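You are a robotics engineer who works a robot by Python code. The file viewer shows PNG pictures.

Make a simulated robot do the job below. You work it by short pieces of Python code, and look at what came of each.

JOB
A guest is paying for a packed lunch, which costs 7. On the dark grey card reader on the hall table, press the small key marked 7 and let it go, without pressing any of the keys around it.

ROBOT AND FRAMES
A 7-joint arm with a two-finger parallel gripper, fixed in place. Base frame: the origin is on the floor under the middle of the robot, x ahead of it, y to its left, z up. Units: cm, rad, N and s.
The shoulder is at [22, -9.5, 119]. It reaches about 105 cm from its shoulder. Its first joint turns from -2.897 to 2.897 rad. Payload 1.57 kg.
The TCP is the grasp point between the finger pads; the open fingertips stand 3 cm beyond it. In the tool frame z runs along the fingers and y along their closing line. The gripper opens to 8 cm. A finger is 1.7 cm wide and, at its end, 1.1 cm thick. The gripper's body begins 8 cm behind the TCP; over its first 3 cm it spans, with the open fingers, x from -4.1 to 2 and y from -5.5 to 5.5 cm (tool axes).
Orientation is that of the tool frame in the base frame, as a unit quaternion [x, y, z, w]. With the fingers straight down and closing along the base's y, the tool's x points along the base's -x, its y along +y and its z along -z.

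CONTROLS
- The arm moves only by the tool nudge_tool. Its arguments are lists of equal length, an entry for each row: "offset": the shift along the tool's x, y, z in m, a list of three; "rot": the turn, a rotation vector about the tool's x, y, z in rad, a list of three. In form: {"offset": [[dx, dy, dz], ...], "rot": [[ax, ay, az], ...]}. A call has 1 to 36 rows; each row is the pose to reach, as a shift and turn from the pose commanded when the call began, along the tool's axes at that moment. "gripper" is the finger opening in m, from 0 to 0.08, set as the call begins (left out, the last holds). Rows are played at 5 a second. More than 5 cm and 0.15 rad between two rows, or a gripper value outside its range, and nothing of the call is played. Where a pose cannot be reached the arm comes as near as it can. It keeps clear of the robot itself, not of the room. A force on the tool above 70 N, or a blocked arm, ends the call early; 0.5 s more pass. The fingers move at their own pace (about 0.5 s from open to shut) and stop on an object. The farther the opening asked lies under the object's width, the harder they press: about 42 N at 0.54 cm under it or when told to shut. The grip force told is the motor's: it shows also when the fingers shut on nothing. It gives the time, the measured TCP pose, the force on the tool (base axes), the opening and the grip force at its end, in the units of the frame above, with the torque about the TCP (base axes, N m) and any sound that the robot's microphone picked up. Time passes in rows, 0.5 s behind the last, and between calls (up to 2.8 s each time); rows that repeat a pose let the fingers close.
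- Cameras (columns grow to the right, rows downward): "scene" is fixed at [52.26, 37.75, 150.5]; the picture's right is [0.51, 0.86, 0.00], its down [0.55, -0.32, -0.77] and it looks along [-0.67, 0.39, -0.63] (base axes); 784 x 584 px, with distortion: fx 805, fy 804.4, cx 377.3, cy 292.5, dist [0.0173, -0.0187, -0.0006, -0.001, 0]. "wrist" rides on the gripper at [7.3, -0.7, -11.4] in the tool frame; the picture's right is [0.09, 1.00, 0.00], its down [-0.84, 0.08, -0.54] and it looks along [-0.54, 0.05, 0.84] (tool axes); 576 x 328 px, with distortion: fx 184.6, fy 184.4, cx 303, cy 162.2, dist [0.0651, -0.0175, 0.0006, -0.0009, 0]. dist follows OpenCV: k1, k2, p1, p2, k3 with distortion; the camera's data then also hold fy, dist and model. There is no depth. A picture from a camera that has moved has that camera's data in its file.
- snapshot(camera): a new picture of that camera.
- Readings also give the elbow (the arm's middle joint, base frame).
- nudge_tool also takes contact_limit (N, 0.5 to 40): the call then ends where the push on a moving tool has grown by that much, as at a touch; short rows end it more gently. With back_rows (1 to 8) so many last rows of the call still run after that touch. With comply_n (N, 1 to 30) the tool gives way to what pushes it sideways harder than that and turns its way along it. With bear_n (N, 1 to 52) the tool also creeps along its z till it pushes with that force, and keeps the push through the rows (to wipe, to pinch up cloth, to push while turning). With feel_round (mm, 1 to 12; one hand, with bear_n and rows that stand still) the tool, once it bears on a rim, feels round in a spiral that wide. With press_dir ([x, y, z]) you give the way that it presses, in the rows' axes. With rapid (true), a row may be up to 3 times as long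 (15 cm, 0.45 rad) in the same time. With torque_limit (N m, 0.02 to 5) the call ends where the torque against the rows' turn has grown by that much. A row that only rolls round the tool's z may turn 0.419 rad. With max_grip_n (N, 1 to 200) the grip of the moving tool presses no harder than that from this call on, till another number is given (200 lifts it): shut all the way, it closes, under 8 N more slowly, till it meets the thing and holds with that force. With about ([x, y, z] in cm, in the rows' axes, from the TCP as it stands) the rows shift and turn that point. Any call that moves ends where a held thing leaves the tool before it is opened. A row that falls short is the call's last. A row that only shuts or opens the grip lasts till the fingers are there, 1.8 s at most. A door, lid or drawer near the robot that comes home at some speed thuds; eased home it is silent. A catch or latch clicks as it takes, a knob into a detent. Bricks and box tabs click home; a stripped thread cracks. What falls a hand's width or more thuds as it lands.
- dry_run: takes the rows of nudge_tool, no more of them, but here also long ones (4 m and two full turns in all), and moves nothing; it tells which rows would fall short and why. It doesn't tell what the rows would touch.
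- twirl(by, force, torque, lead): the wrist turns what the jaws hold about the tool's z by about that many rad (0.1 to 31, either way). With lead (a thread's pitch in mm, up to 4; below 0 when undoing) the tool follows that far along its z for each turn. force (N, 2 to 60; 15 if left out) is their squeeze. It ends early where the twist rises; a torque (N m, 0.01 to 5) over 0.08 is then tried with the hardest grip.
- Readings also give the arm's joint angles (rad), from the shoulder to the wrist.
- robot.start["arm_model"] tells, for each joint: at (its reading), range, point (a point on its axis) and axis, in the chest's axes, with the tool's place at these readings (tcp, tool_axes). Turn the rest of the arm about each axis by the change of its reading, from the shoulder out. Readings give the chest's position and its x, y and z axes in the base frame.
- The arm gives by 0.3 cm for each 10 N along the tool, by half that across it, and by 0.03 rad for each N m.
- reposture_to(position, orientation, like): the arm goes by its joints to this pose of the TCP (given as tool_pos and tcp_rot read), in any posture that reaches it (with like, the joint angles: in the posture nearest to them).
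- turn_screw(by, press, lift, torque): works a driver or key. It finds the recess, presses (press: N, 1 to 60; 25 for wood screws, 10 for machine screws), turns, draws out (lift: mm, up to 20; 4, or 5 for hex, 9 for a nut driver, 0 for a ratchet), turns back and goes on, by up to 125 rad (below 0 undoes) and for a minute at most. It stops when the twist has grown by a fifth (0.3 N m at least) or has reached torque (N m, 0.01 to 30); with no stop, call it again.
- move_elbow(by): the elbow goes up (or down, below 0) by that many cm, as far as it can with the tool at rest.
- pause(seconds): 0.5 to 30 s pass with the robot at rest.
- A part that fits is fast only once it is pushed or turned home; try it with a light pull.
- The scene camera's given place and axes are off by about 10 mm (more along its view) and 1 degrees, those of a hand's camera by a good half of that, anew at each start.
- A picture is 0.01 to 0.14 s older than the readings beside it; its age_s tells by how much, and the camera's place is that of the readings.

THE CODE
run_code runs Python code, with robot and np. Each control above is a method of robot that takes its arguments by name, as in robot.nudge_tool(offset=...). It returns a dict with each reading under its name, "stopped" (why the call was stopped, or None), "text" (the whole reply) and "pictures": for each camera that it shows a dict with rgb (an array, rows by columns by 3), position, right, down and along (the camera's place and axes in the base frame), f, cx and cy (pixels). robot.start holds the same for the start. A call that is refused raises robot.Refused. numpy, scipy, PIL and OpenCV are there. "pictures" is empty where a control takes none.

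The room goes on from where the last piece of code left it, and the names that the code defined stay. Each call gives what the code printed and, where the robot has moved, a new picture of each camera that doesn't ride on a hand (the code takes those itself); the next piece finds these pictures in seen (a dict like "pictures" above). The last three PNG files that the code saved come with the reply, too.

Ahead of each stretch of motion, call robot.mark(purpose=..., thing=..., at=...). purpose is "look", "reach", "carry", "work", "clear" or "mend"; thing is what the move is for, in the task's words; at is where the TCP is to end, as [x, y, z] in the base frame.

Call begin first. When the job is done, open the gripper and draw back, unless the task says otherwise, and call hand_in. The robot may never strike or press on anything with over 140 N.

Request:
begin()

```text
The code runs in /workdir/runs/start0.
t: 0.0
tool_pos: [15.93, 43.91, 110.99]
tcp_rot: [0.0, 1.0, 0.0, -0.001]
wrist_force: [0.0, 0.8, 0.6]
wrist_torque: [-0.02, 0.03, -0.01]
opening: 8.0
finger_force: 0.1
joint angles: [-1.632, 0.445, 0.068, 1.864, -0.297, 0.972, 1.461]
elbow: [20.31, 12.97, 156.76]
chest position: [22.11, 0.07, 119.09]
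chest axes: [[1.0, 0.0002, -0.0006], [-0.0002, 1.0, -0.0005], [0.0006, 0.0005, 1.0]]
at 0 s; pictures: scene
```

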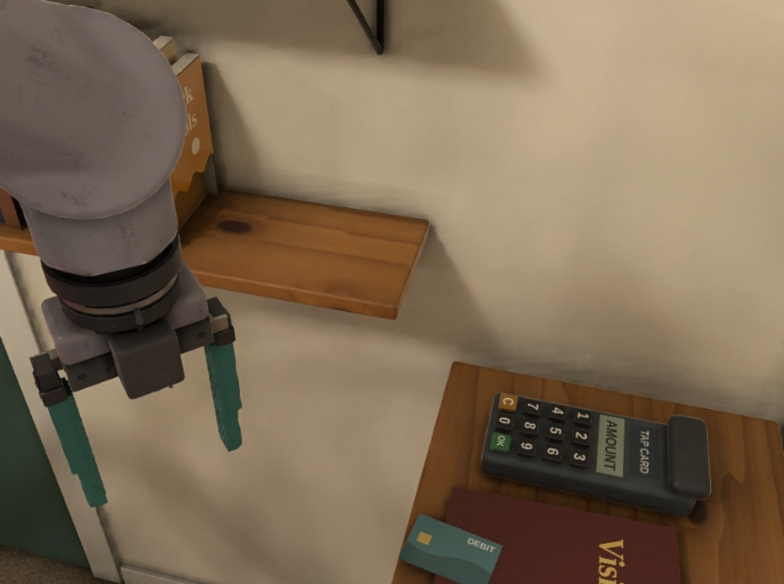

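```python
from PIL import Image
import cv2
print(robot.start.keys())
print(robot.start['arm_model'])
s=robot.snapshot(camera='scene'); w=robot.snapshot(camera='wrist')
S0=s['pictures']['scene']; W0=w['pictures']['wrist']
for p in (S0,W0): print({k:v for k,v in p.items() if k!='rgb'})
Image.fromarray(S0['rgb']).crop((460,360,730,540)).resize((1350,900),Image.BICUBIC).save('a.png')
Image.fromarray(W0['rgb']).resize((1152,656),Image.BICUBIC).save('b.png')
```

```text
dict_keys(['stopped', 'text', 't', 'tool_pos', 'tcp_rot', 'wrist_force', 'wrist_torque', 'opening', 'finger_force', 'joint angles', 'elbow', 'chest position', 'chest axes', 'pictures', 'arm_model'])
{'at': [-1.63258, 0.44506, 0.0672, 1.86471, -0.2974, 0.97232, 1.46102], 'range': [[-2.86234, 2.86234], [-1.46608, 2.05949], [-2.56563, 2.56563], [0.03491, 2.56563], [-2.86234, 2.86234], [-2.86234, 2.86234], [-3.00197, 3.00197]], 'point': [[-0.06, -9.56, -14.95], [-0.07, -9.57, 0.05], [-0.42, -3.97, 11.83], [-1.74, 12.72, 37.55], [-3.34, 24.47, 32.26], [-6.2, 43.66, 14.64], [-6.2, 43.66, 7.64]], 'axis': [[0.0006, 0.0005, -1.0], [-0.9981, -0.0618, -0.0006], [-0.0271, 0.4292, 0.9028], [-0.9921, -0.1222, 0.0283], [-0.1093, 0.7322, -0.6722], [-0.8605, 0.0951, -0.5006], [0.0005, 0.0006, -1.0]], 'slides': [False, False, False, False, False, False, False], 'tcp': [-6.19, 43.67, -7.86], 'tool_axes': [[-1.0, -0.0001, -0.0005], [-0.0001, 1.0, 0.0006], [0.0005, 0.0006, -1.0]]}
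{'position': array([ 52.26,  37.75, 150.5 ]), 'right': array([0.5096, 0.8604, 0.    ]), 'down': array([ 0.5453, -0.323 , -0.7735]), 'along': array([-0.6656,  0.3942, -0.6338]), 'f': 805.0, 'cx': 377.3, 'cy': 292.5, 'fy': 804.4, 'dist': array([ 0.0173, -0.0187, -0.0006, -0.001 ,  0.    ]), 'model': 'radial', 'age_s': 0.039}
{'position': array([  8.62,  43.18, 122.38]), 'right': array([-9.040e-02,  9.959e-01, -5.000e-04]), 'down': array([0.8372, 0.0763, 0.5415]), 'along': array([ 0.5394,  0.0485, -0.8407]), 'f': 184.6, 'cx': 303.0, 'cy': 162.2, 'fy': 184.4, 'dist': array([ 0.0651, -0.0175,  0.0006, -0.0009,  0.    ]), 'model': 'radial', 'age_s': 0.043}
at 0 s; pictures: a.png, b.png
```

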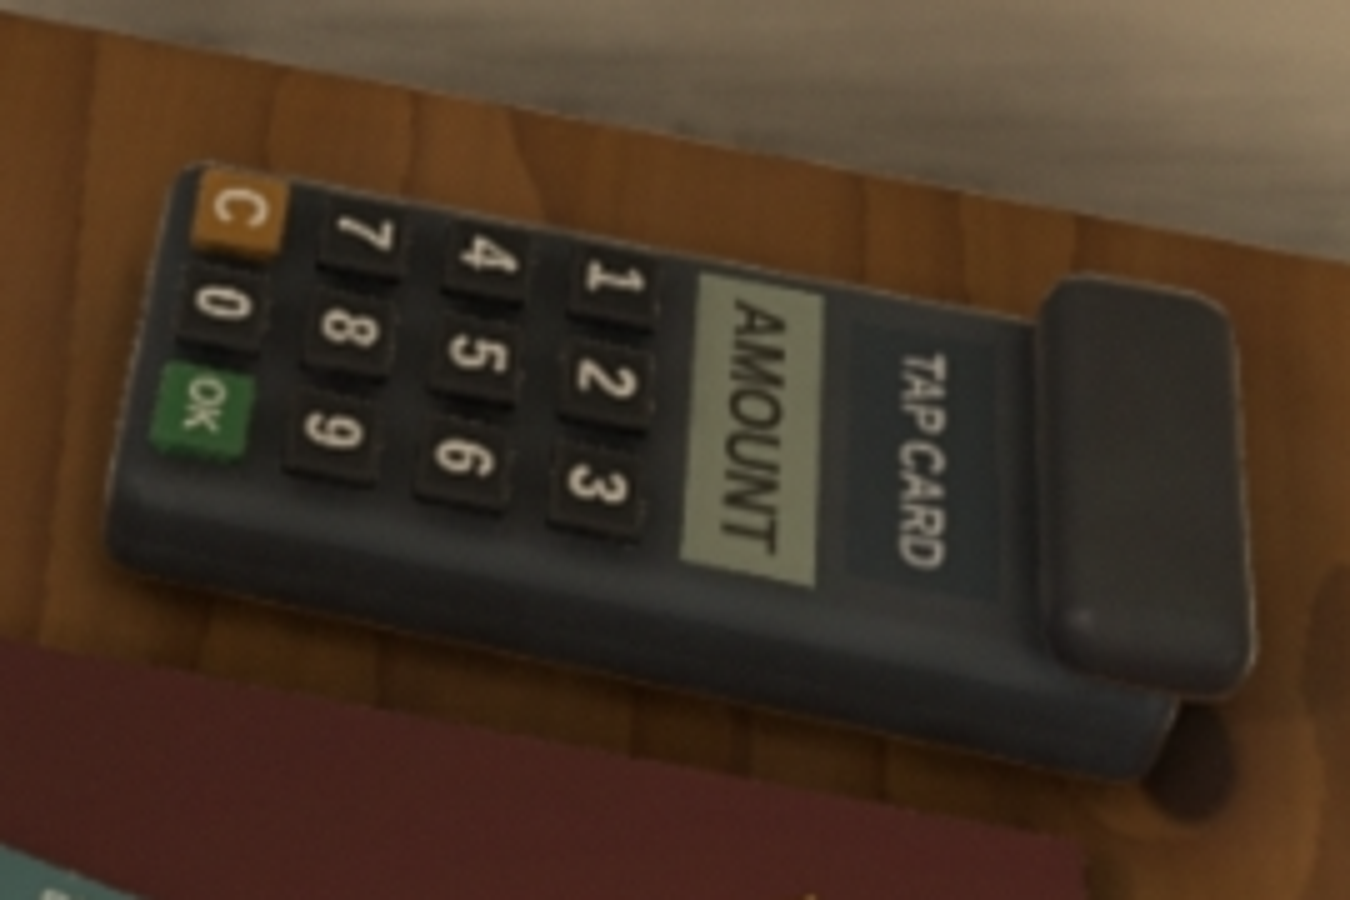

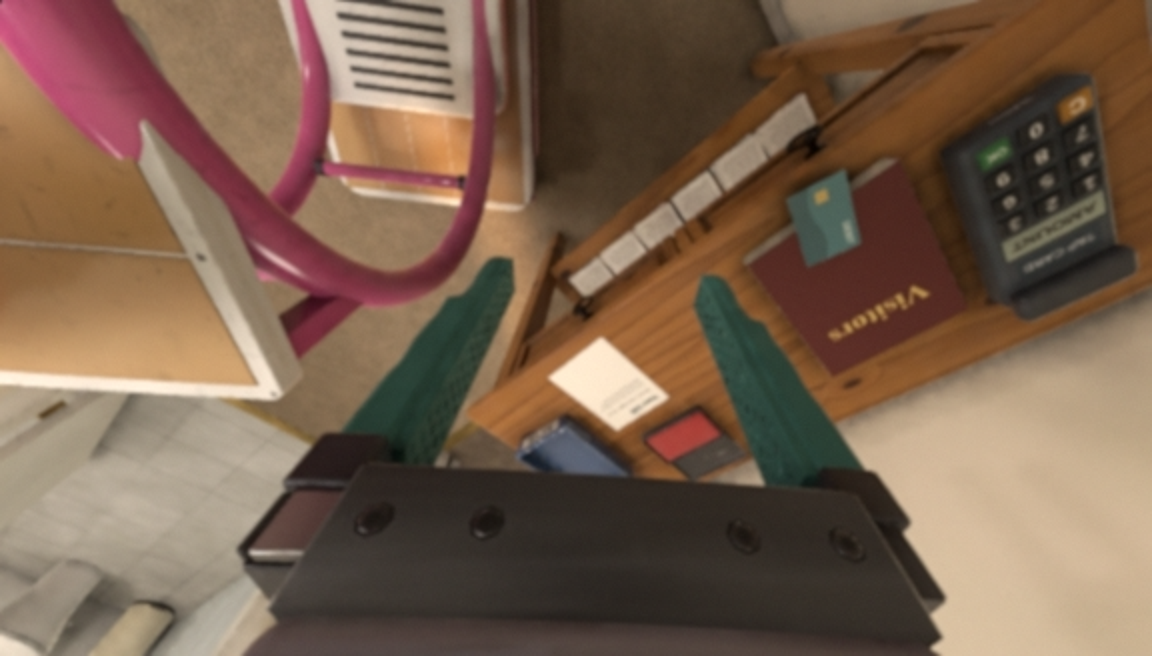

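```python
Image.fromarray(W0['rgb']).crop((456,20,576,170)).resize((960,1200),Image.BICUBIC).save('b.png')
Image.fromarray(S0['rgb']).crop((0,260,280,540)).resize((1120,1120),Image.BICUBIC).save('a.png')
```

```text
at 0 s; pictures: b.png, a.png
```

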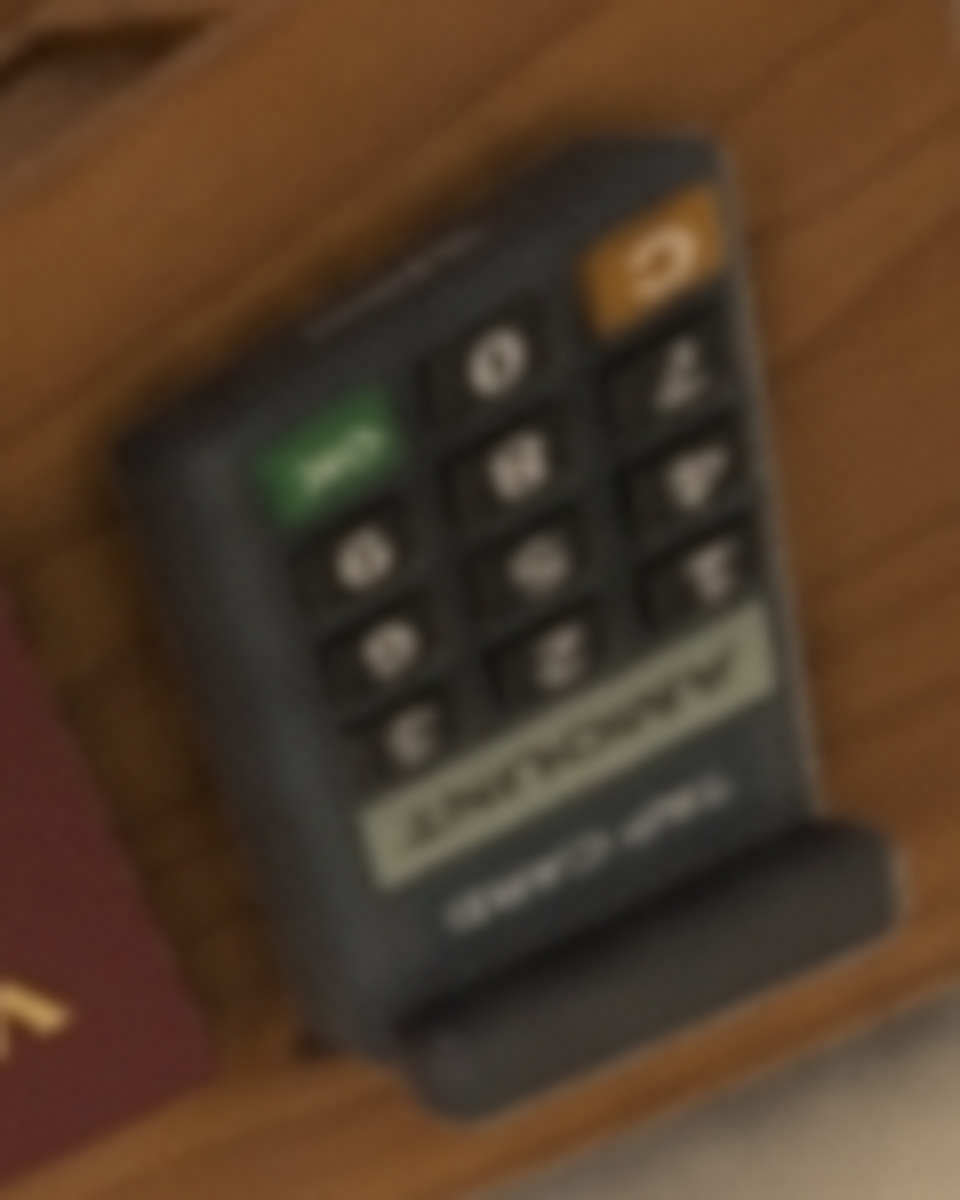

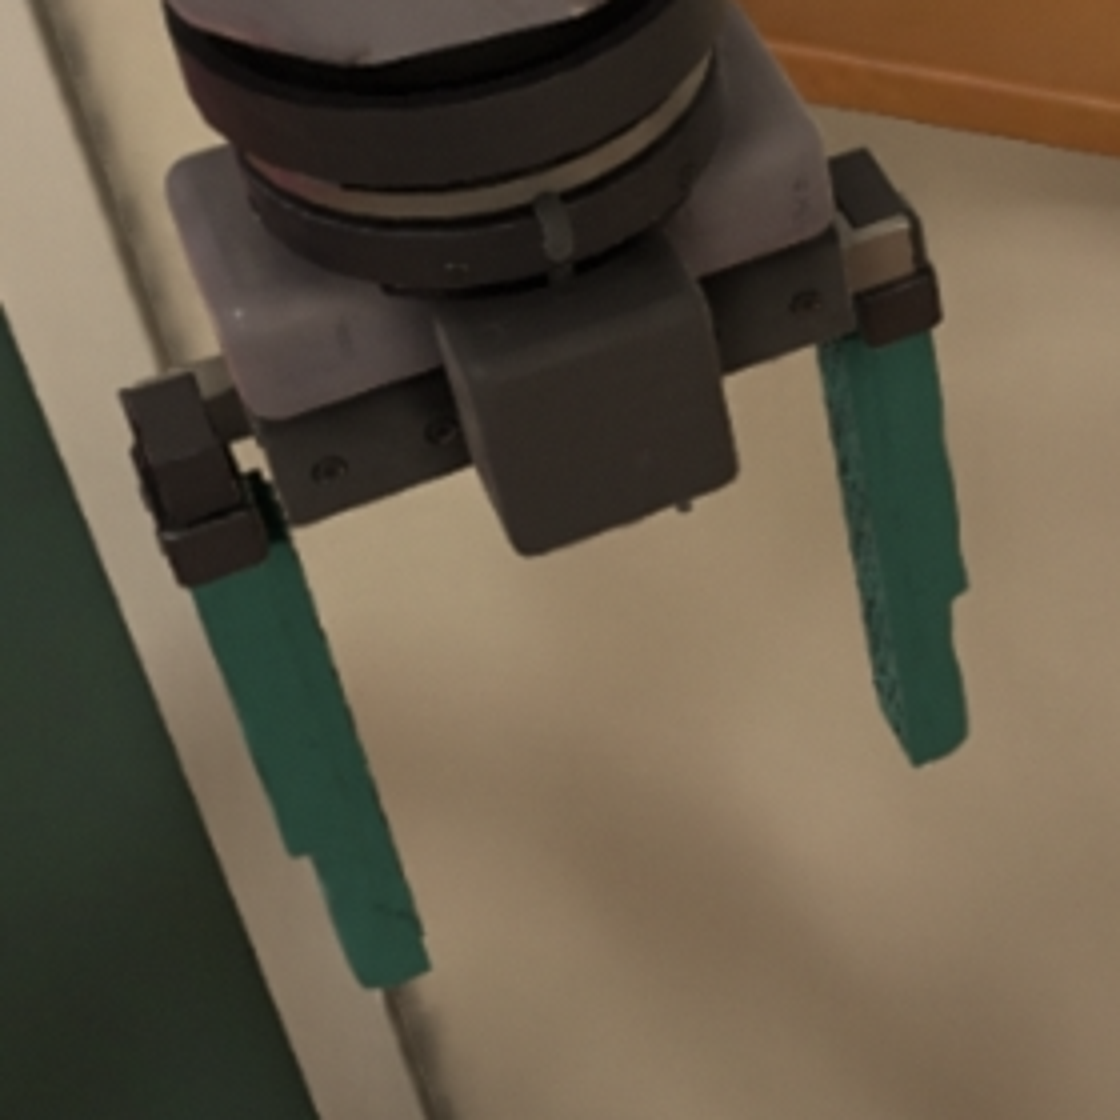

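```python
from scipy.spatial.transform import Rotation as Rot
from scipy.optimize import least_squares
np.set_printoptions(precision=3,suppress=True,linewidth=150)
def KK(p): return np.array([[p['f'],0,p['cx']],[0,p['fy'],p['cy']],[0,0,1.]])
def RR(p):
    M=np.array([p['right'],p['down'],p['along']]).T
    u,s,v=np.linalg.svd(M); return u@v
def ray(p,uv):
    n=cv2.undistortPointsIter(np.array([[uv]],float),KK(p),np.array(p['dist']),None,None,(3,100,1e-9))[0,0]
    d=RR(p)@np.array([n[0],n[1],1]); return np.array(p['position']),d/np.linalg.norm(d)
def proj(p,X):
    X=np.atleast_2d(np.array(X,float)); c=(X-p['position'])@RR(p)
    return cv2.projectPoints(c,np.zeros(3),np.zeros(3),KK(p),np.array(p['dist']))[0][:,0]
def tri(rs):
    A=0;b=0
    for o,d in rs:
        M=np.eye(3)-np.outer(d,d);A=A+M;b=b+M@o
    X=np.linalg.solve(A,b)
    return X,[np.linalg.norm(np.cross(X-o,d)) for o,d in rs]
def onz(p,uv,z):
    o,d=ray(p,uv); return o+d*(z-o[2])/d[2]
ks={'C':(241,208),'7':(364,232),'4':(488,255),'1':(614,278),'0':(223,303),'8':(350,328),'5':(479,355),'2':(607,381),'OK':(204,403),'9':(333,431),'6':(465,458),'3':(597,485)}
kw={'C':(664,262),'7':(680,372),'4':(696,476),'1':(710,572),'0':(497,362),'8':(518,467),'5':(540,565),'2':(560,655),'OK':(340,459),'9':(364,558),'6':(388,650),'3':(411,737)}
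ks={k:((v[0]+.5)/5-.5+460,(v[1]+.5)/5-.5+360) for k,v in ks.items()}
kw={k:((v[0]+.5)/8-.5+456,(v[1]+.5)/8-.5+20) for k,v in kw.items()}
P0={}
for k in ks:
    X,e=tri([ray(S0,ks[k]),ray(W0,kw[k])]);P0[k]=X;print(k,X,np.round(e,2))
T0=np.array(robot.start['tool_pos']);R0=Rot.from_quat(robot.start['tcp_rot'])
for sy in(-1,1):
  for x in (-.85,0,.85):
    X=T0+R0.apply([x,4*sy,3]);print(sy,x,proj(S0,X),(proj(S0,X)-[0,260])*4,proj(W0,X)*2)
```

```text
C [ 7.432 80.992 85.992] [0.39 0.39]
7 [ 9.281 82.916 85.896] [0.4 0.4]
4 [11.152 84.8   85.88 ] [0.4 0.4]
1 [13.001 86.728 85.807] [0.38 0.38]
0 [ 9.404 79.    85.937] [0.38 0.38]
8 [11.285 80.922 85.875] [0.38 0.38]
5 [13.176 82.869 85.797] [0.42 0.42]
2 [15.027 84.777 85.729] [0.44 0.44]
OK [11.412 76.981 85.962] [0.4 0.4]
9 [13.309 78.863 85.902] [0.41 0.41]
6 [15.194 80.792 85.829] [0.41 0.41]
3 [17.086 82.666 85.818] [0.42 0.42]
-1 -0.85 [[122.454 493.777]] [[489.817 935.11 ]] [[515.494 296.832]]
-1 0 [[118.498 484.378]] [[473.993 897.511]] [[514.611 279.427]]
-1 0.85 [[114.626 475.18 ]] [[458.505 860.722]] [[513.645 260.944]]
1 -0.85 [[239.275 443.771]] [[957.1   735.084]] [[694.14  311.004]]
1 0 [[234.357 435.432]] [[937.428 701.728]] [[698.435 294.444]]
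1 0.85 [[229.538 427.263]] [[918.152 669.051]] [[703.01  276.885]]
at 0 s; pictures: none, as the robot has not moved
```

```python
# table-level features in both views
for n,a,b in [('bookcorner',(453,488),(897/2,160/2)),('bookcorner2',(677,527),(968/2,308/2)),('chip',(425,538.5),(821/2,197/2)),('cardc',(419,514),(845/2,169/2))]:
    print(n,tri([ray(S0,a),ray(W0,b)]))
zt=82.3
A=onz(S0,(455,362),zt);B=onz(S0,(778,420),zt);C=onz(S0,(393,580),zt);print(A,B,C)
u=(B-A)/np.linalg.norm(B-A); n=np.array([-u[1],u[0],0]);print(u,n,(A-P0['7'])@n)
def onplane(p,uv,X,n):
    o,d=ray(p,uv);return o+d*((X-o)@n)/(d@n)
for gap in (0,2,5):
    Wp=A+n*gap
    s1=onplane(S0,(430,221),Wp,n);s2=onz(S0,(397,310),s1[2]);s3=onz(S0,(195,272),s1[2]);print(gap,s1,s2,s3,onplane(S0,(380,52),Wp,n))
AM=robot.start['arm_model'];CP=np.array(robot.start['chest position']);CA=np.array(robot.start['chest axes']).T
def fk(q):
    R=np.eye(3);t=np.zeros(3);pts=[]
    for i in range(7):
        p=np.array(AM['point'][i]);a=np.array(AM['axis'][i]);a=a/np.linalg.norm(a)
        pts.append(CA@(R@p+t)+CP)
        Ri=Rot.from_rotvec(a*(q[i]-AM['at'][i])).as_matrix()
        t=t+R@(p-Ri@p);R=R@Ri
    return CA@(R@np.array(AM['tcp'])+t)+CP,CA@R@np.array(AM['tool_axes']).T,np.array(pts)
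def orient(az,tilt,roll):
    az,tilt,roll=np.radians([az,tilt,roll])
    h=np.array([np.cos(az),np.sin(az),0]);z=h*np.sin(tilt)-np.array([0,0,1])*np.cos(tilt)
    x=h*np.cos(tilt)+np.array([0,0,1])*np.sin(tilt)
    return Rot.from_matrix(np.array([x,np.cross(z,x),z]).T)*Rot.from_rotvec([0,0,roll])
def rows(Tc,Rc,poses):
    return dict(offset=[(Rc.inv().apply(T-Tc)/100).tolist() for T,R in poses],rot=[(Rc.inv()*R).as_rotvec().tolist() for T,R in poses])
def line(Ta,Ra,Tb,Rb,N,ease=True):
    rv=(Ra.inv()*Rb).as_rotvec();out=[]
    for i in range(1,N+1):
        s=i/N
        if ease:s=s*s*(3-2*s)
        out.append((Ta+(Tb-Ta)*s,Ra*Rot.from_rotvec(rv*s)))
    return out
for az,tilt,roll in [(98,35,0),(110,35,0),(110,40,0),(120,40,0),(120,45,0),(135,45,0),(105,40,-30),(105,40,-45)]:
    R=orient(az,tilt,roll);T=P0['7']-R.apply([-.6,0,3])
    ps=line(T0,R0,T+[0,0,7],R,18)+line(T+[0,0,7],R,T-[0,0,1],R,4)
    d=robot.dry_run(**rows(T0,R0,ps));print(az,tilt,roll,d['text'])
```

```text
bookcorner (array([12.676, 70.361, 83.894]), [np.float64(0.4350253537257558), np.float64(0.43502535372575546)])
bookcorner2 (array([27.331, 86.483, 83.722]), [np.float64(0.4562245967878466), np.float64(0.45622459678785765)])
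chip (array([16.328, 64.647, 84.188]), [np.float64(0.46850241559137246), np.float64(0.46850241559134675)])
cardc (array([13.715, 65.687, 84.24 ]), [np.float64(0.5292465940332337), np.float64(0.5292465940332343)])
[-3.15  81.489 82.3  ] [ 22.865 107.248  82.3  ] [17.714 59.917 82.3  ]
[0.711 0.704 0.   ] [-0.704  0.711  0.   ] 7.732916540619132
0 [ -5.941  78.727 102.184] [  4.642  68.065 102.184] [-10.259  54.102 102.184] [ -9.862  74.844 120.213]
2 [ -7.602  79.896 100.805] [  3.283  68.93  100.805] [-12.043  54.569 100.805] [-11.636  75.903 119.349]
5 [-10.094  81.651  98.736] [ 1.244 70.228 98.736] [-14.72   55.269  98.736] [-14.295  77.491 118.052]
98 35 0 every row is in reach
110 35 0 every row is in reach
110 40 0 every row is in reach
120 40 0 every row is in reach
120 45 0 every row is in reach
135 45 0 every row is in reach
105 40 -30 every row is in reach
105 40 -45 every row is in reach
at 0 s; pictures: scene
```

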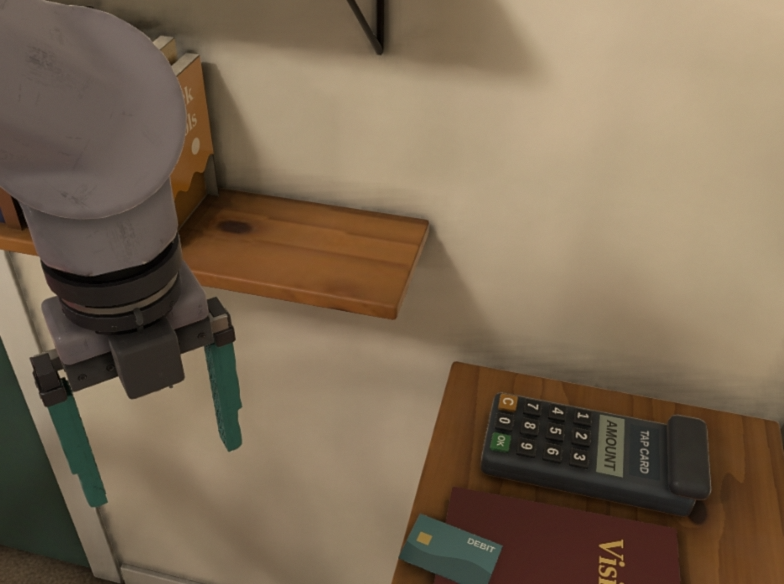

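```python
def bez(Ta,Ra,Tm,Tb,Rb,N,rend=0.85):
    rv=(Ra.inv()*Rb).as_rotvec();out=[]
    for i in range(1,N+1):
        t=i/N;s=t*t*(3-2*t);tr=min(1,t/rend);r=tr*tr*(3-2*tr)
        out.append(((1-s)**2*Ta+2*s*(1-s)*Tm+s*s*Tb,Ra*Rot.from_rotvec(rv*r)))
    return out
corner=np.array([4.7,68.0,102.3])
def dshelf(X):
    d=X-corner;return np.linalg.norm([max(d@u,0),max(-d@n,0),max(d[2],0,-d[2]-6)])
hand=[([0,0,3],1.5),([0,0,-3],2.5)]+[([x,y,z],0) for x in(-4.1,2) for y in(-5.5,5.5) for z in(-8,-11)]+[([7.3,-.7,-11.4],3.5),([0,0,-15],5),([0,0,-22.5],6.5)]
q0=np.array(robot.start['joint angles'])
for az,tilt in [(110,35),(115,36),(118,38),(120,40),(125,40),(135,45)]:
    R=orient(az,tilt,0);T=P0['7']-R.apply([-.6,0,3])
    ps=bez(T0,R0,np.array([19,70,108.]),T+[0,0,5],R,18)+line(T+[0,0,5],R,T-[0,0,1.5],R,4)
    cl=min(dshelf(Tp+Rp.apply(p))-r for Tp,Rp in ps for p,r in hand)
    cw=min((A-(Tp+Rp.apply(p)))@n-r for Tp,Rp in ps for p,r in hand)
    q=q0.copy()
    for Tp,Rp in ps:
        qq=q.copy()
        def f(x):
            t,M,_=fk(x);return np.r_[t-Tp,30*Rot.from_matrix(M@Rp.as_matrix().T).as_rotvec(),0.3*(x-qq)]
        q=least_squares(f,q).x
    st=max((ps[i][1].inv()*ps[i+1][1]).magnitude() for i in range(17));sl=max(np.linalg.norm(ps[i][0]-ps[i+1][0]) for i in range(17))
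    print(az,tilt,'shelf',round(cl,1),'wall',round(cw,1),q,round(st,3),round(sl,2),robot.dry_run(**rows(T0,R0,ps))['text'])
```

```text
110 35 shelf 3.6 wall 5.6 [-1.706  1.454 -0.124  0.61   0.329  0.599  2.444] 0.132 3.56 every row is in reach
115 36 shelf 4.8 wall 5.8 [-1.667  1.459 -0.046  0.603  0.332  0.61   2.299] 0.125 3.56 every row is in reach
118 38 shelf 5.6 wall 5.8 [-1.634  1.451  0.025  0.636  0.365  0.573  2.181] 0.122 3.56 every row is in reach
120 40 shelf 6.0 wall 5.8 [-1.603  1.444  0.089  0.668  0.4    0.535  2.083] 0.121 3.55 every row is in reach
125 40 shelf 6.8 wall 5.8 [-1.581  1.479  0.127  0.592  0.358  0.633  1.977] 0.114 3.56 every row is in reach
135 45 shelf 7.9 wall 5.8 [-1.515  1.555  0.265  0.478  0.351  0.769  1.671] 0.107 3.56 every row is in reach
at 0 s; pictures: scene
```

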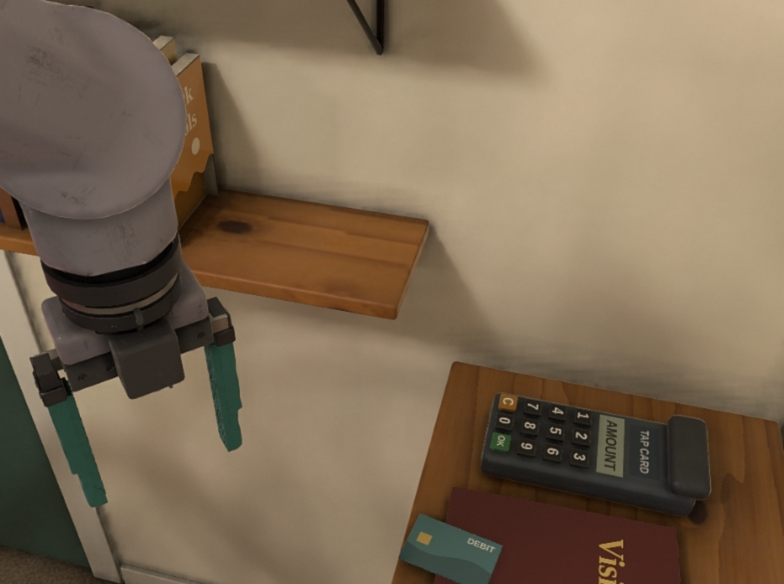

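```python
Rp=orient(120,40,0);h=np.array([np.cos(np.radians(120)),np.sin(np.radians(120)),0])
T1=P0['7']-Rp.apply([-.6,0,3])+[0,0,5.5]-3.5*h
ps=bez(T0,R0,np.array([19,68,108.]),T1,Rp,17)
robot.mark(purpose='reach',thing='key marked 7 on the card reader',at=T1.tolist())
r1=robot.nudge_tool(**rows(T0,R0,ps),gripper=0.0)
print(r1['text'],T1,Rp.as_quat())
w=robot.snapshot(camera='wrist');W1=w['pictures']['wrist'];print(w['text'])
print({k:v for k,v in W1.items() if k!='rgb'})
Image.fromarray(W1['rgb']).resize((1152,656),Image.BICUBIC).save('b.png')
for k in P0:print(k,proj(W1,P0[k]))
```

```text
t: 4.4
tool_pos: [11.75, 78.56, 94.2]
tcp_rot: [0.47, 0.814, 0.171, -0.296]
wrist_force: [-0.7, -0.3, 0.1]
wrist_torque: [0.0, 0.01, 0.0]
opening: 0.0
finger_force: 31.8
joint angles: [-1.552, 1.201, 0.131, 1.009, 0.49, 0.442, 1.993]
elbow: [21.99, 32.23, 130.61]
joints allow a turn about the tool's z of: [1.396, -5.934]
chest position: [22.11, 0.12, 118.87]
chest axes: [[1.0, 0.0, -0.0006], [0.0, 1.0, -0.0012], [0.0006, 0.0012, 1.0]] [11.765 78.613 94.08 ] [ 0.47   0.814  0.171 -0.296]
taken
{'position': array([ 12.21,  76.59, 107.67]), 'right': array([0.826, 0.56 , 0.062]), 'down': array([ 0.564, -0.817, -0.126]), 'along': array([-0.02 ,  0.139, -0.99 ]), 'f': 184.6, 'cx': 303.0, 'cy': 162.2, 'fy': 184.4, 'dist': array([ 0.065, -0.018,  0.001, -0.001,  0.   ]), 'model': 'radial', 'age_s': 0.03}
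C [[279.433 132.506]]
7 [[301.169 128.713]]
4 [[322.359 125.118]]
1 [[343.109 121.31 ]]
0 [[283.497 155.324]]
8 [[305.617 151.253]]
5 [[327.318 147.172]]
2 [[348.144 143.227]]
OK [[287.705 178.987]]
9 [[310.049 174.871]]
6 [[331.936 170.515]]
3 [[353.338 166.631]]
at 4 s; pictures: scene, b.png
```

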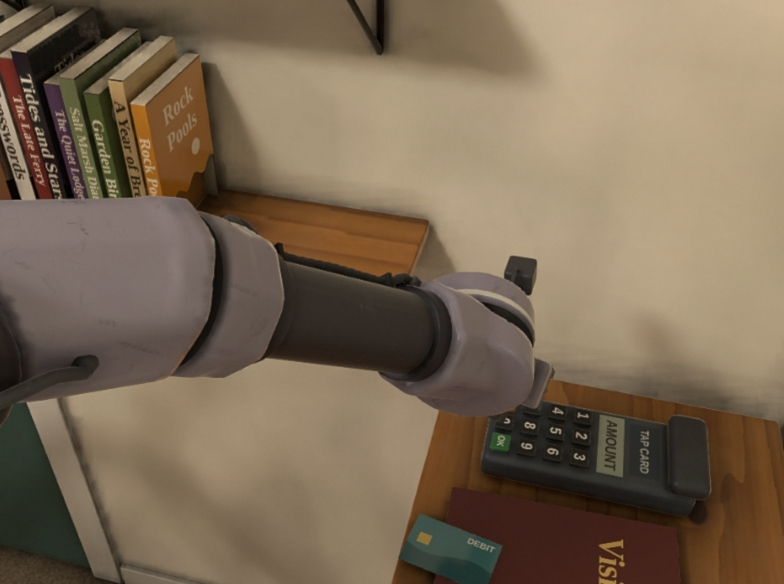

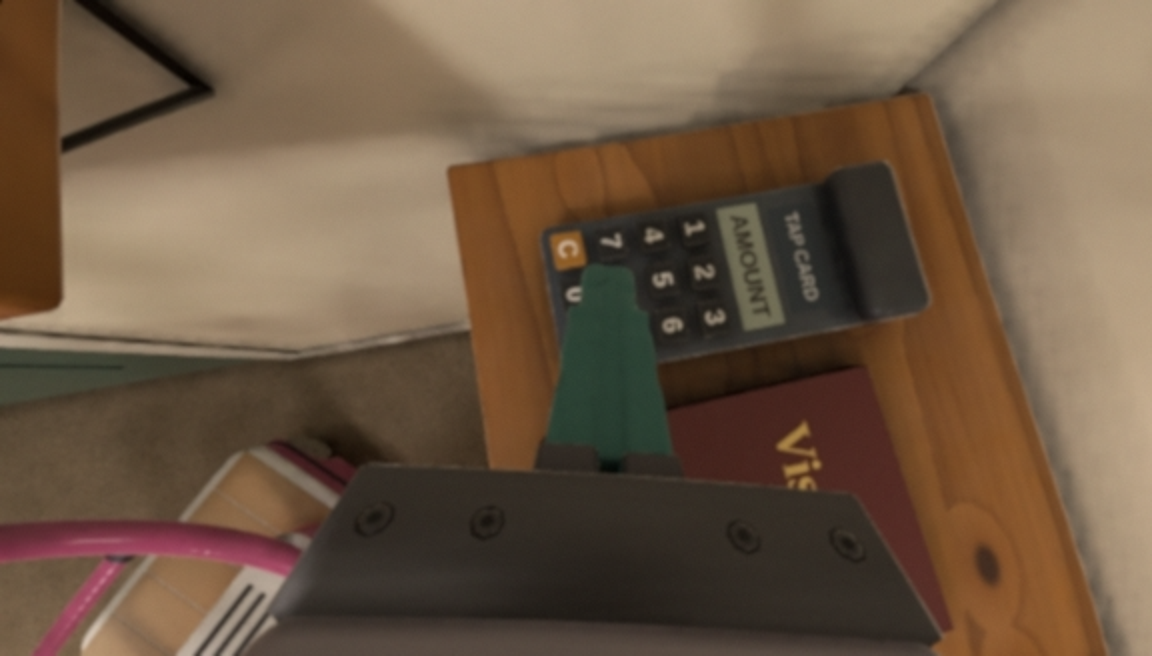

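```python
ims=[robot.snapshot(camera='wrist')['pictures']['wrist'] for i in range(4)]
for p in ims: print(p['position'],p['along'])
W1=dict(ims[-1]);W1['rgb']=np.mean([p['rgb'] for p in ims],0).astype(np.uint8)
S1=seen['scene']
def zoom(p,box,s,name,g=0.7):
    a=(255*(p['rgb']/255.)**g).astype(np.uint8)
    Image.fromarray(a).crop(box).resize(((box[2]-box[0])*s,(box[3]-box[1])*s),Image.BICUBIC).save(name)
zoom(W1,(265,90,405,190),10,'a.png')
zoom(W0,(225,115,385,175),8,'b.png')
zoom(S0,(60,400,260,520),7,'c.png')
```

```text
[ 12.21  76.59 107.67] [-0.02   0.139 -0.99 ]
[ 12.21  76.59 107.67] [-0.02   0.139 -0.99 ]
[ 12.21  76.59 107.67] [-0.02   0.139 -0.99 ]
[ 12.21  76.59 107.67] [-0.02   0.139 -0.99 ]
at 4 s; pictures: a.png, b.png, c.png
```

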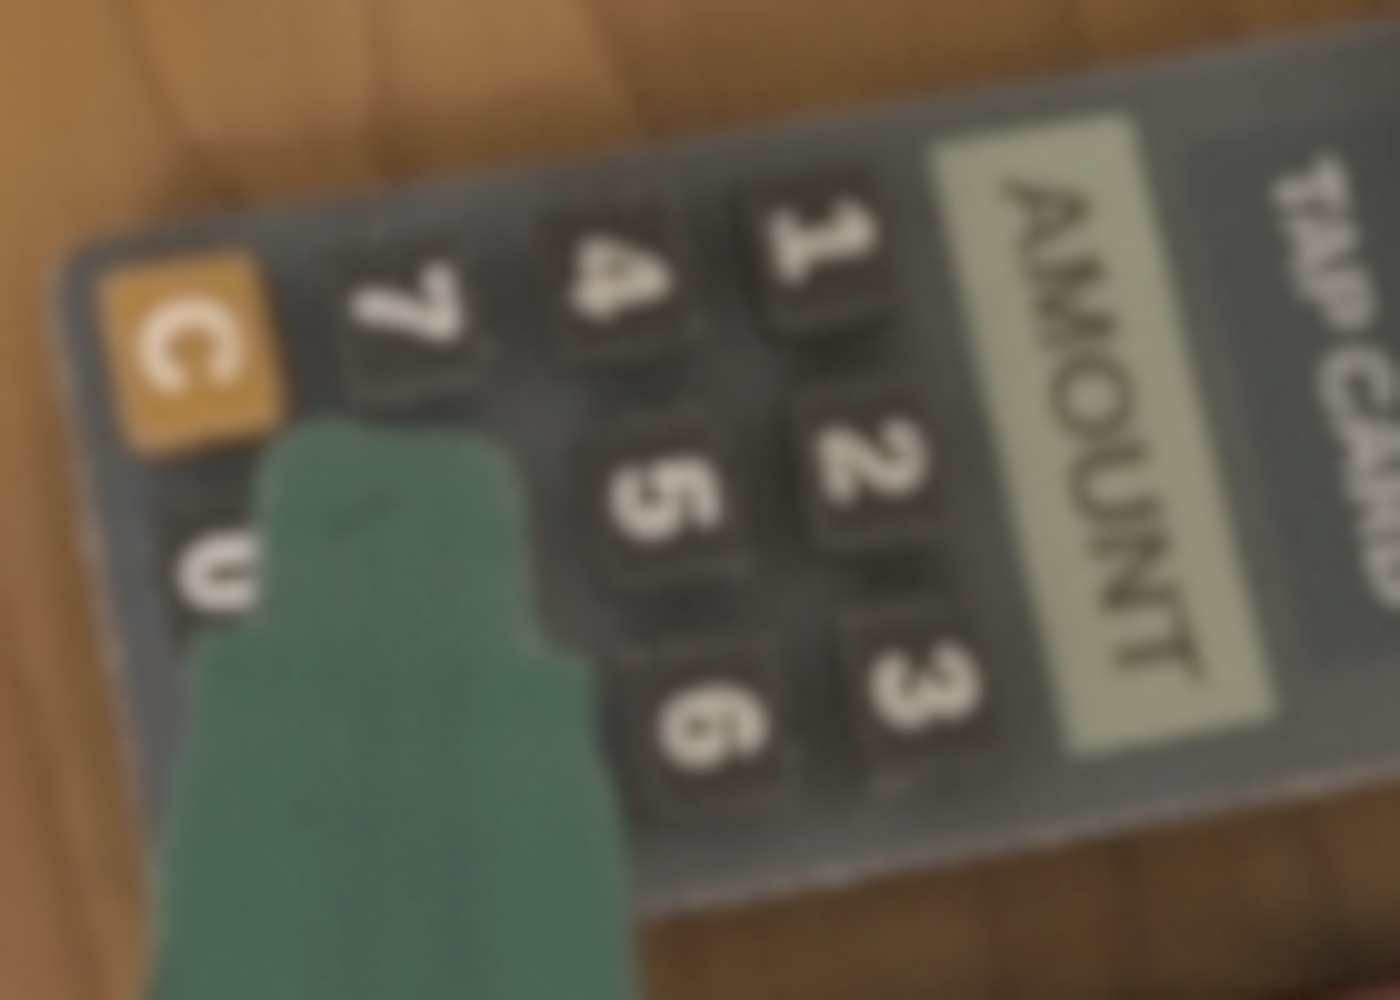

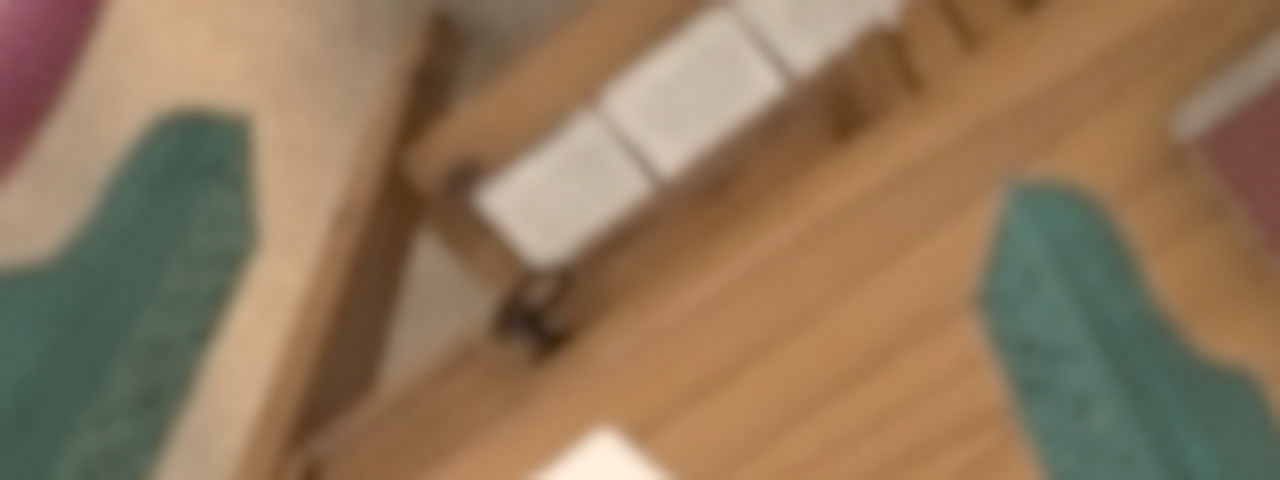

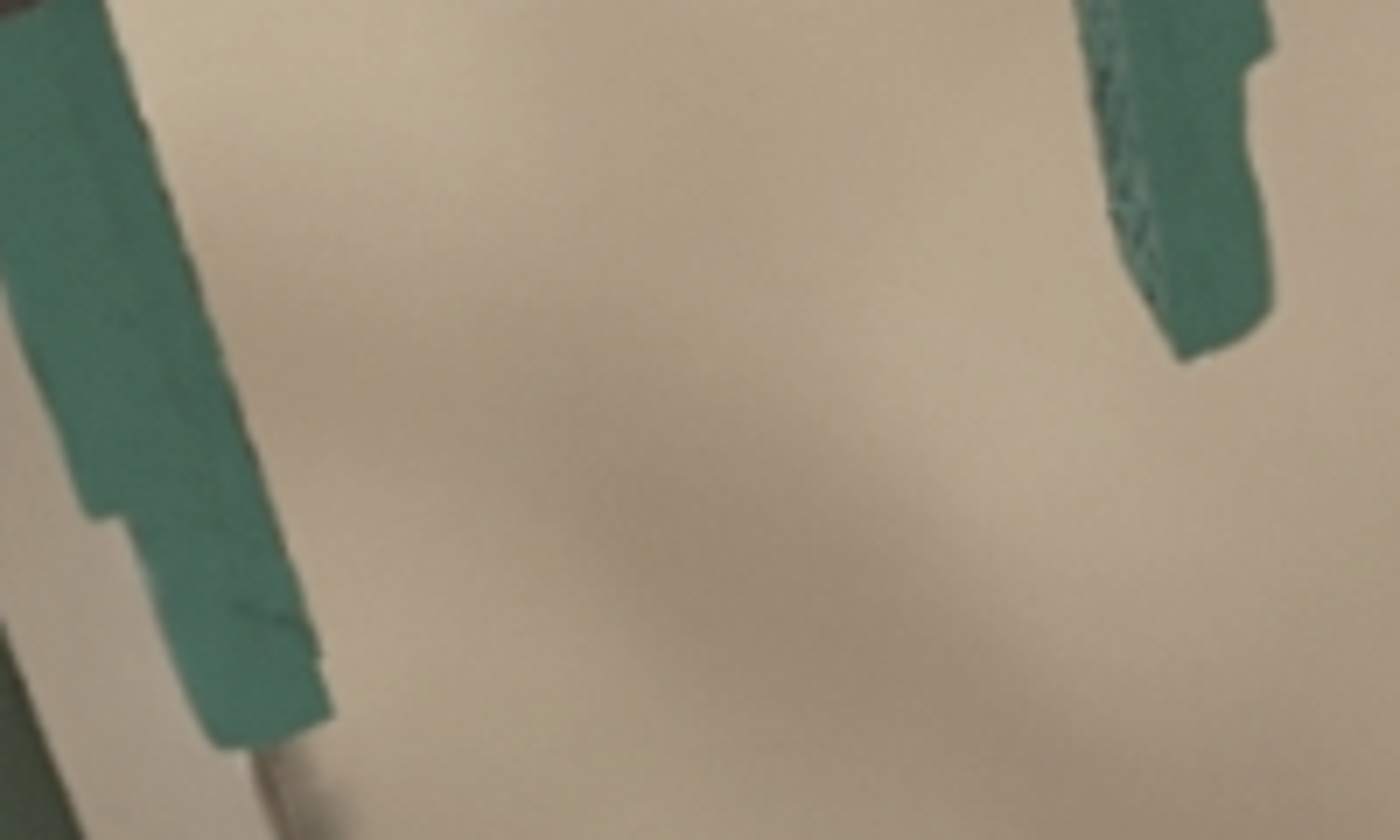

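```python
def uz(v,o,s): return np.array([(v[0]+.5)/s-.5+o[0],(v[1]+.5)/s-.5+o[1]])
k1={k:uz(v,(265,90),10) for k,v in {'C':(192,349),'7':(409,308),'4':(618,275),'1':(820,238),'5':(665,497),'2':(871,460),'6':(713,724),'3':(924,684),'d0':(929,146),'d1':(1131,110),'d2':(1279,714),'d3':(1069,758)}.items()}
for k,a,b in zip(['d0','d1','d2','d3'],[(699,273),(824,295),(814,587),(680,559)],[(760,597),(777,690),(383,892),(357,803)]):
    ks[k]=uz(a,(460,360),5);kw[k]=uz(b,(456,20),8)
ks['bk']=(677,527);kw['bk']=uz((968,308),(0,0),2);k1['bk']=uz((865,367),(0,0),2)
ks['tc']=(454,361.5);k1['tc']=uz((447,165),(0,0),2)
grid={'C':(-1,0),'7':(0,0),'4':(1,0),'1':(2,0),'0':(-1,1),'8':(0,1),'5':(1,1),'2':(2,1),'OK':(-1,2),'9':(0,2),'6':(1,2),'3':(2,2)}
free=['d0','d1','d2','d3','bk','tc']
camT=R0.inv().apply(W0['position']-T0);camR=R0.inv().as_matrix()@RR(W0)
def corr(p,c):
    q=dict(p);M=RR(p);q['position']=p['position']+M@c[:3];M=M@Rot.from_rotvec(c[3:6]).as_matrix()
    q['right'],q['down'],q['along']=M.T;return q
def pts(x):
    o=x[12:15];yaw,pu,pv=x[15:18];U=np.array([np.cos(yaw),np.sin(yaw),0]);V=np.array([np.sin(yaw),-np.cos(yaw),0])
    P={k:o+U*pu*g[0]+V*pv*g[1] for k,g in grid.items()}
    for i,k in enumerate(free):P[k]=x[20+3*i:23+3*i]
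    return P
views=[(S0,ks,0,.5),(W0,kw,1,.4),(W1,k1,1,.4)]
def res(x):
    P=pts(x);a=x[18];L=x[19];r=[]
    for p,ob,ci,sg in views:
        c=corr(p,x[6*ci:6*ci+6])
        kk=list(ob);e=proj(c,[P[k] for k in kk])-np.array([ob[k] for k in kk])
        r+=list((e/np.array([[sg*(2.5 if k in('bk','tc') else 1)] for k in kk])).ravel())
    cs=corr(S0,x[:6]);cw=corr(W0,x[6:12]);F=lambda v:T0+R0.apply(v)
    for v,o in [([a,-4,L],(248,115)),([-a,-4,L],(258,245)),([a,4,L],(1005,180)),([-a,4,L],(977,303))]:r+=list((proj(cw,F(v))[0]-uz(o,(225,115),8))/.7)
    r+=list((proj(cw,F([a,0,L]))[0]-uz((392,424),(265,90),10))/.7)
    for v,o in [([-a,-4,L],(335,715)),([-a,4,L],(1183,363)),([a,4,L],(1122,262))]:r+=list((proj(cs,F(v))[0]-uz(o,(60,400),7))/1.5)
    r+=list(x[:3]/[.7,.7,1.2])+list(x[3:6]/.012)+list(x[6:9]/.4)+list(x[9:12]/.007)+[(a-.8)/.1,(L-3)/.1]
    return np.array(r)
x0=np.r_[np.zeros(12),P0['7'],.8,2.7,2.8,.8,3,np.concatenate([tri([ray(S0,ks[k]),ray(W1,k1[k])])[0] for k in free])]
def solve(x0):
    sol=least_squares(res,x0,x_scale='jac');x=sol.x;cov=np.linalg.inv(sol.jac.T@sol.jac)
    print('rms',np.sqrt(np.mean(sol.fun**2)),'\nscene',x[:6],'\nwrist',x[6:12],'\nkey7',x[12:15],np.sqrt(np.diag(cov))[12:15],x[15:20]);print(sol.fun[-30:]);print(x[20:].reshape(-1,3));return x
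X=solve(x0)
print(tri([ray(W0,kw['7']),ray(W1,k1['7'])]))
c=corr(W1,X[6:12]);cc=np.array([onz(c,uz(v,(265,90),10),X[14]) for v in [(97,268),(250,247),(287,428),(133,452)]]);print(np.linalg.norm(cc-np.roll(cc,1,0),axis=1))
```

```text
rms 0.5121212580017219 
scene [ 0.083 -0.74   0.416 -0.003  0.009 -0.01 ] 
wrist [ 0.067  0.246 -0.022  0.002  0.001  0.001] 
key7 [ 9.245 84.026 85.667] [0.048 0.098 0.186] [0.785 2.683 2.889 0.777 3.025]
[ 0.636 -0.326  0.116  0.062  0.011 -0.573 -0.678 -0.107 -0.017  1.287  0.905 -0.081 -0.69  -0.023 -0.751 -0.749  0.119 -1.058  0.347 -0.287  0.752
 -0.834  0.166  0.614 -0.056  0.326  0.123  0.079 -0.228  0.254]
[[13.503 89.956 85.143]
 [15.416 91.77  85.31 ]
 [21.074 86.063 85.298]
 [19.149 84.181 85.193]
 [27.474 87.298 83.797]
 [-4.138 83.287 81.457]]
(array([ 9.078, 84.334, 85.134]), [np.float64(0.06956186872237122), np.float64(0.06956186872237584)])
[2.349 1.892 2.332 1.893]
at 4 s; pictures: none, as the robot has not moved
```

```python
K7=X[12:15].copy();edge=np.array([-.78,0,3.0])
T2=K7-Rp.apply(edge)+[0,0,1.2]
ps=bez(T1,Rp,T2+[0,0,2.2]-0.5*h,T2,Rp,6)
robot.mark(purpose='reach',thing='key marked 7 on the card reader',at=T2.tolist())
r2=robot.nudge_tool(**rows(T1,Rp,ps))
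print(r2['text'],T2)
ws=[robot.snapshot(camera='wrist')['pictures']['wrist'] for i in range(3)]
W2=dict(ws[-1]);W2['rgb']=np.mean([p['rgb'] for p in ws],0).astype(np.uint8)
zoom(W2,(255,95,405,215),9,'a.png')
c=corr(W2,X[6:12])
for k,v in pts(X).items():print(k,(proj(c,v)[0]-[255,95]+.5)*9-.5)
```

```text
t: 6.1
tool_pos: [10.1, 82.63, 89.76]
tcp_rot: [0.47, 0.814, 0.171, -0.296]
wrist_force: [0.2, 0.7, -0.7]
wrist_torque: [-0.03, -0.02, 0.0]
opening: 0.0
finger_force: 31.7
joint angles: [-1.627, 1.421, 0.017, 0.634, 0.431, 0.604, 2.084]
elbow: [19.54, 33.93, 121.5]
joints allow a turn about the tool's z of: [1.047, -5.585]
chest position: [22.11, 0.13, 118.87]
chest axes: [[1.0, 0.0, -0.0006], [0.0, 1.0, -0.0013], [0.0006, 0.0013, 1.0]] [ 9.91  82.873 89.666]
C [162.625 536.057]
7 [413.625 492.121]
4 [658.025 449.023]
1 [898.063 406.404]
0 [209.922 808.166]
8 [465.021 759.369]
5 [713.455 712.35 ]
2 [957.554 666.611]
OK [ 258.357 1092.864]
9 [ 518.635 1038.641]
6 [772.107 987.215]
3 [1021.144  937.944]
d0 [1016.807  288.879]
d1 [1250.488  249.919]
d2 [1434.532  965.167]
d3 [1185.837 1008.567]
bk [1891.371 1188.95 ]
tc [-488.972   19.304]
at 6 s; pictures: scene, a.png
```

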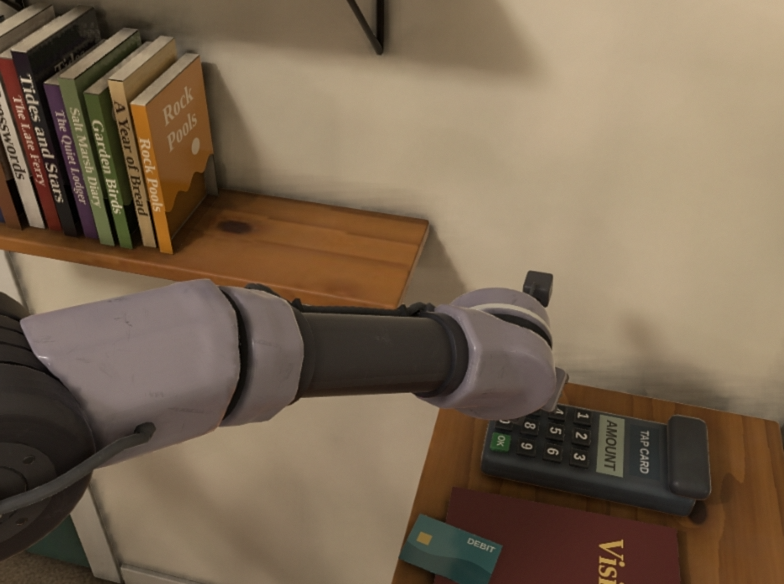

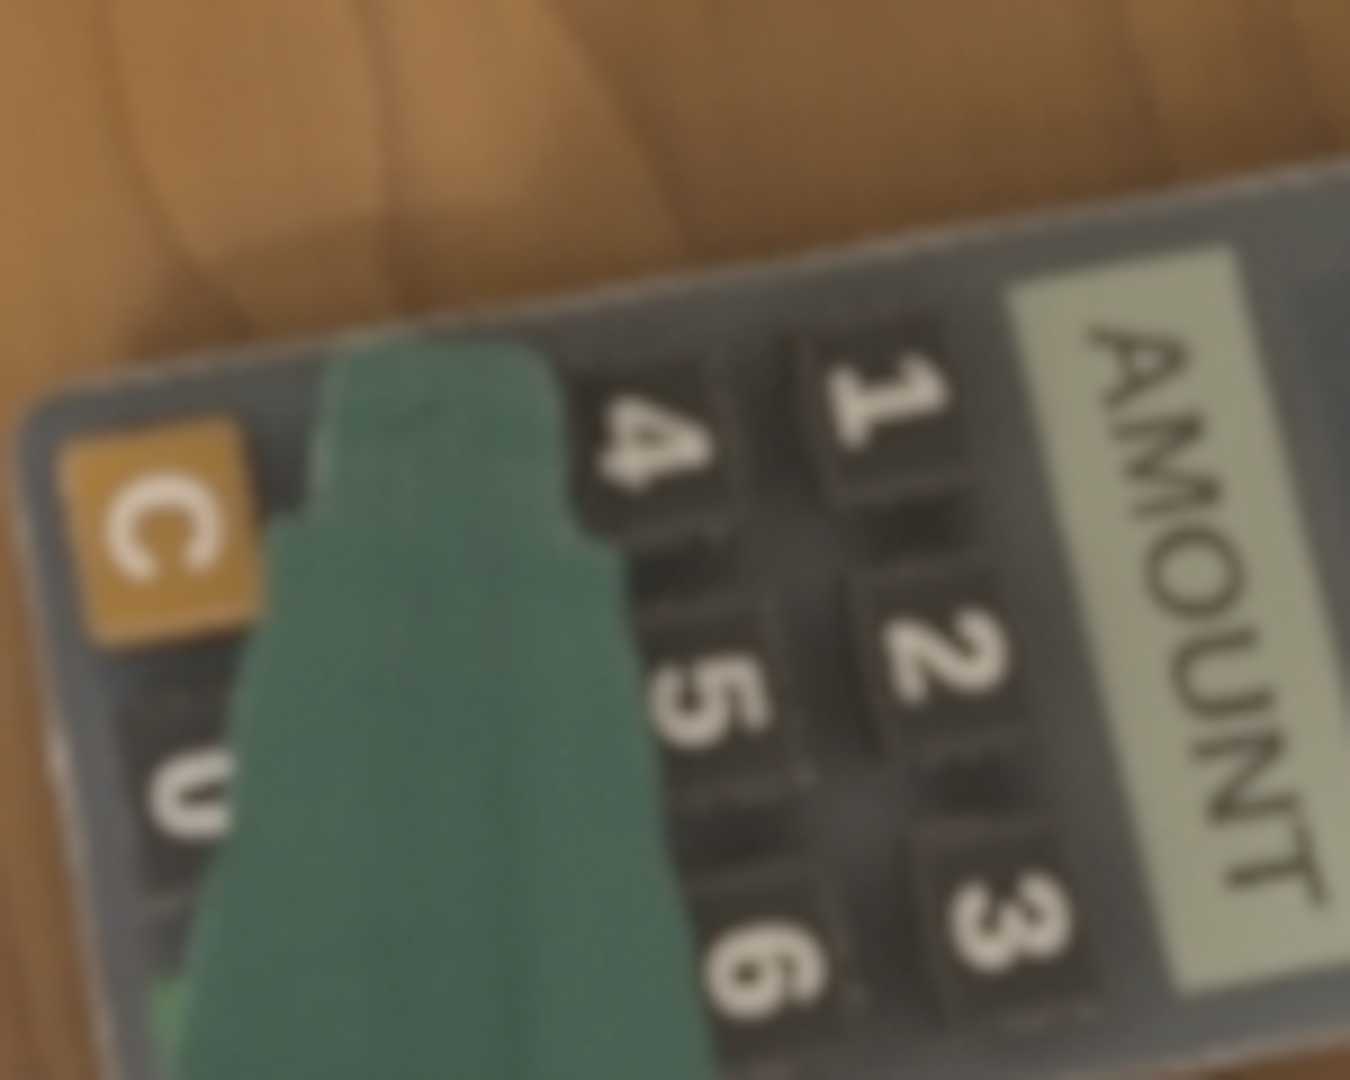

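```python
k2={k:uz(v,(255,95),9) for k,v in {'C':(163,531),'4':(653,444),'1':(888,402),'5':(708,700),'2':(946,657),'6':(765,970),'3':(1009,922),'d0':(1004,287),'d1':(1232,243),'d3':(1178,1000)}.items()}
views.append((W2,k2,1,.4))
X=solve(X)
for p in ws:print(p['position'],p['along'])
Rn=RR(W2)@camR.T;Tn=W2['position']-Rn@camT;print('TCP now',Tn,'edge',Tn+Rn@edge)
c=corr(W2,X[6:12])
for z in (85.0,85.3,85.6):print(z,(onz(c,k2['C'],z)+onz(c,k2['4'],z))/2)
```

```text
rms 0.6268922356820433 
scene [ 0.452 -1.142  0.045 -0.009  0.004 -0.009] 
wrist [ 0.125  0.231 -0.029  0.001 -0.002 -0.004] 
key7 [ 9.178 84.148 85.259] [0.038 0.068 0.144] [0.789 2.709 2.905 0.778 3.028]
[ 0.648 -0.615  0.079 -0.224 -0.056 -0.33  -0.811  0.137 -0.089  1.264  1.562 -0.361 -0.805 -0.115 -0.783 -0.812  0.646 -1.631  0.037 -0.781  0.353
 -0.753  0.313  0.577 -0.073  0.189 -0.268 -0.556 -0.217  0.283]
[[13.446 90.174 84.669]
 [15.353 92.077 84.773]
 [21.135 86.214 84.966]
 [19.197 84.316 84.852]
 [27.587 87.462 83.481]
 [-4.433 83.361 80.932]]
[ 10.31  80.85 103.05] [-0.02   0.137 -0.99 ]
[ 10.31  80.85 103.05] [-0.02   0.137 -0.99 ]
[ 10.31  80.85 103.05] [-0.02   0.137 -0.99 ]
TCP now [10.104 82.736 89.63 ] edge [ 9.439 83.898 86.834]
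85.0 [ 9.146 84.183 85.   ]
85.3 [ 9.169 84.126 85.3  ]
85.6 [ 9.192 84.068 85.6  ]
at 6 s; pictures: none, as the robot has not moved
```

```python
K7=X[12:15].copy();e=Tn+Rn@edge;dxy=np.r_[(K7-e)[:2],0]
ps=[(T2+dxy*.5-[0,0,.3],Rp),(T2+dxy*.9-[0,0,.65],Rp),(T2+dxy-[0,0,.95],Rp)]
ps+=[(T2+dxy-[0,0,d],Rp) for d in np.arange(1.15,2.7,.15)]
Tb=ps[-1][0];ps+=[(Tb+[0,0,d],Rp) for d in(.6,1.4,2.2)]
robot.mark(purpose='work',thing='key marked 7 on the card reader',at=(K7-Rp.apply(edge)-[0,0,.3]).tolist())
r3=robot.nudge_tool(**rows(T2,Rp,ps),contact_limit=5,back_rows=3)
print(r3['text']);print(r3['stopped'])
W3=robot.snapshot(camera='wrist')['pictures']['wrist']
zoom(W3,(245,85,485,235),5,'a.png')
```

```text
t: 9.4
tool_pos: [9.72, 82.91, 90.62]
tcp_rot: [0.47, 0.814, 0.171, -0.296]
wrist_force: [0.0, -0.4, 1.0]
wrist_torque: [0.03, 0.0, -0.01]
opening: 0.0
finger_force: 31.8
joint angles: [-1.635, 1.426, -0.002, 0.599, 0.421, 0.635, 2.103]
elbow: [19.03, 34.09, 121.31]
joints allow a turn about the tool's z of: [1.047, -5.585]
a touch in row 9; it went on from row 15
chest position: [22.11, 0.13, 118.87]
chest axes: [[1.0, 0.0, -0.0005], [0.0, 1.0, -0.0013], [0.0005, 0.0013, 1.0]]
heard: click
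None
at 9 s; pictures: scene, a.png
```

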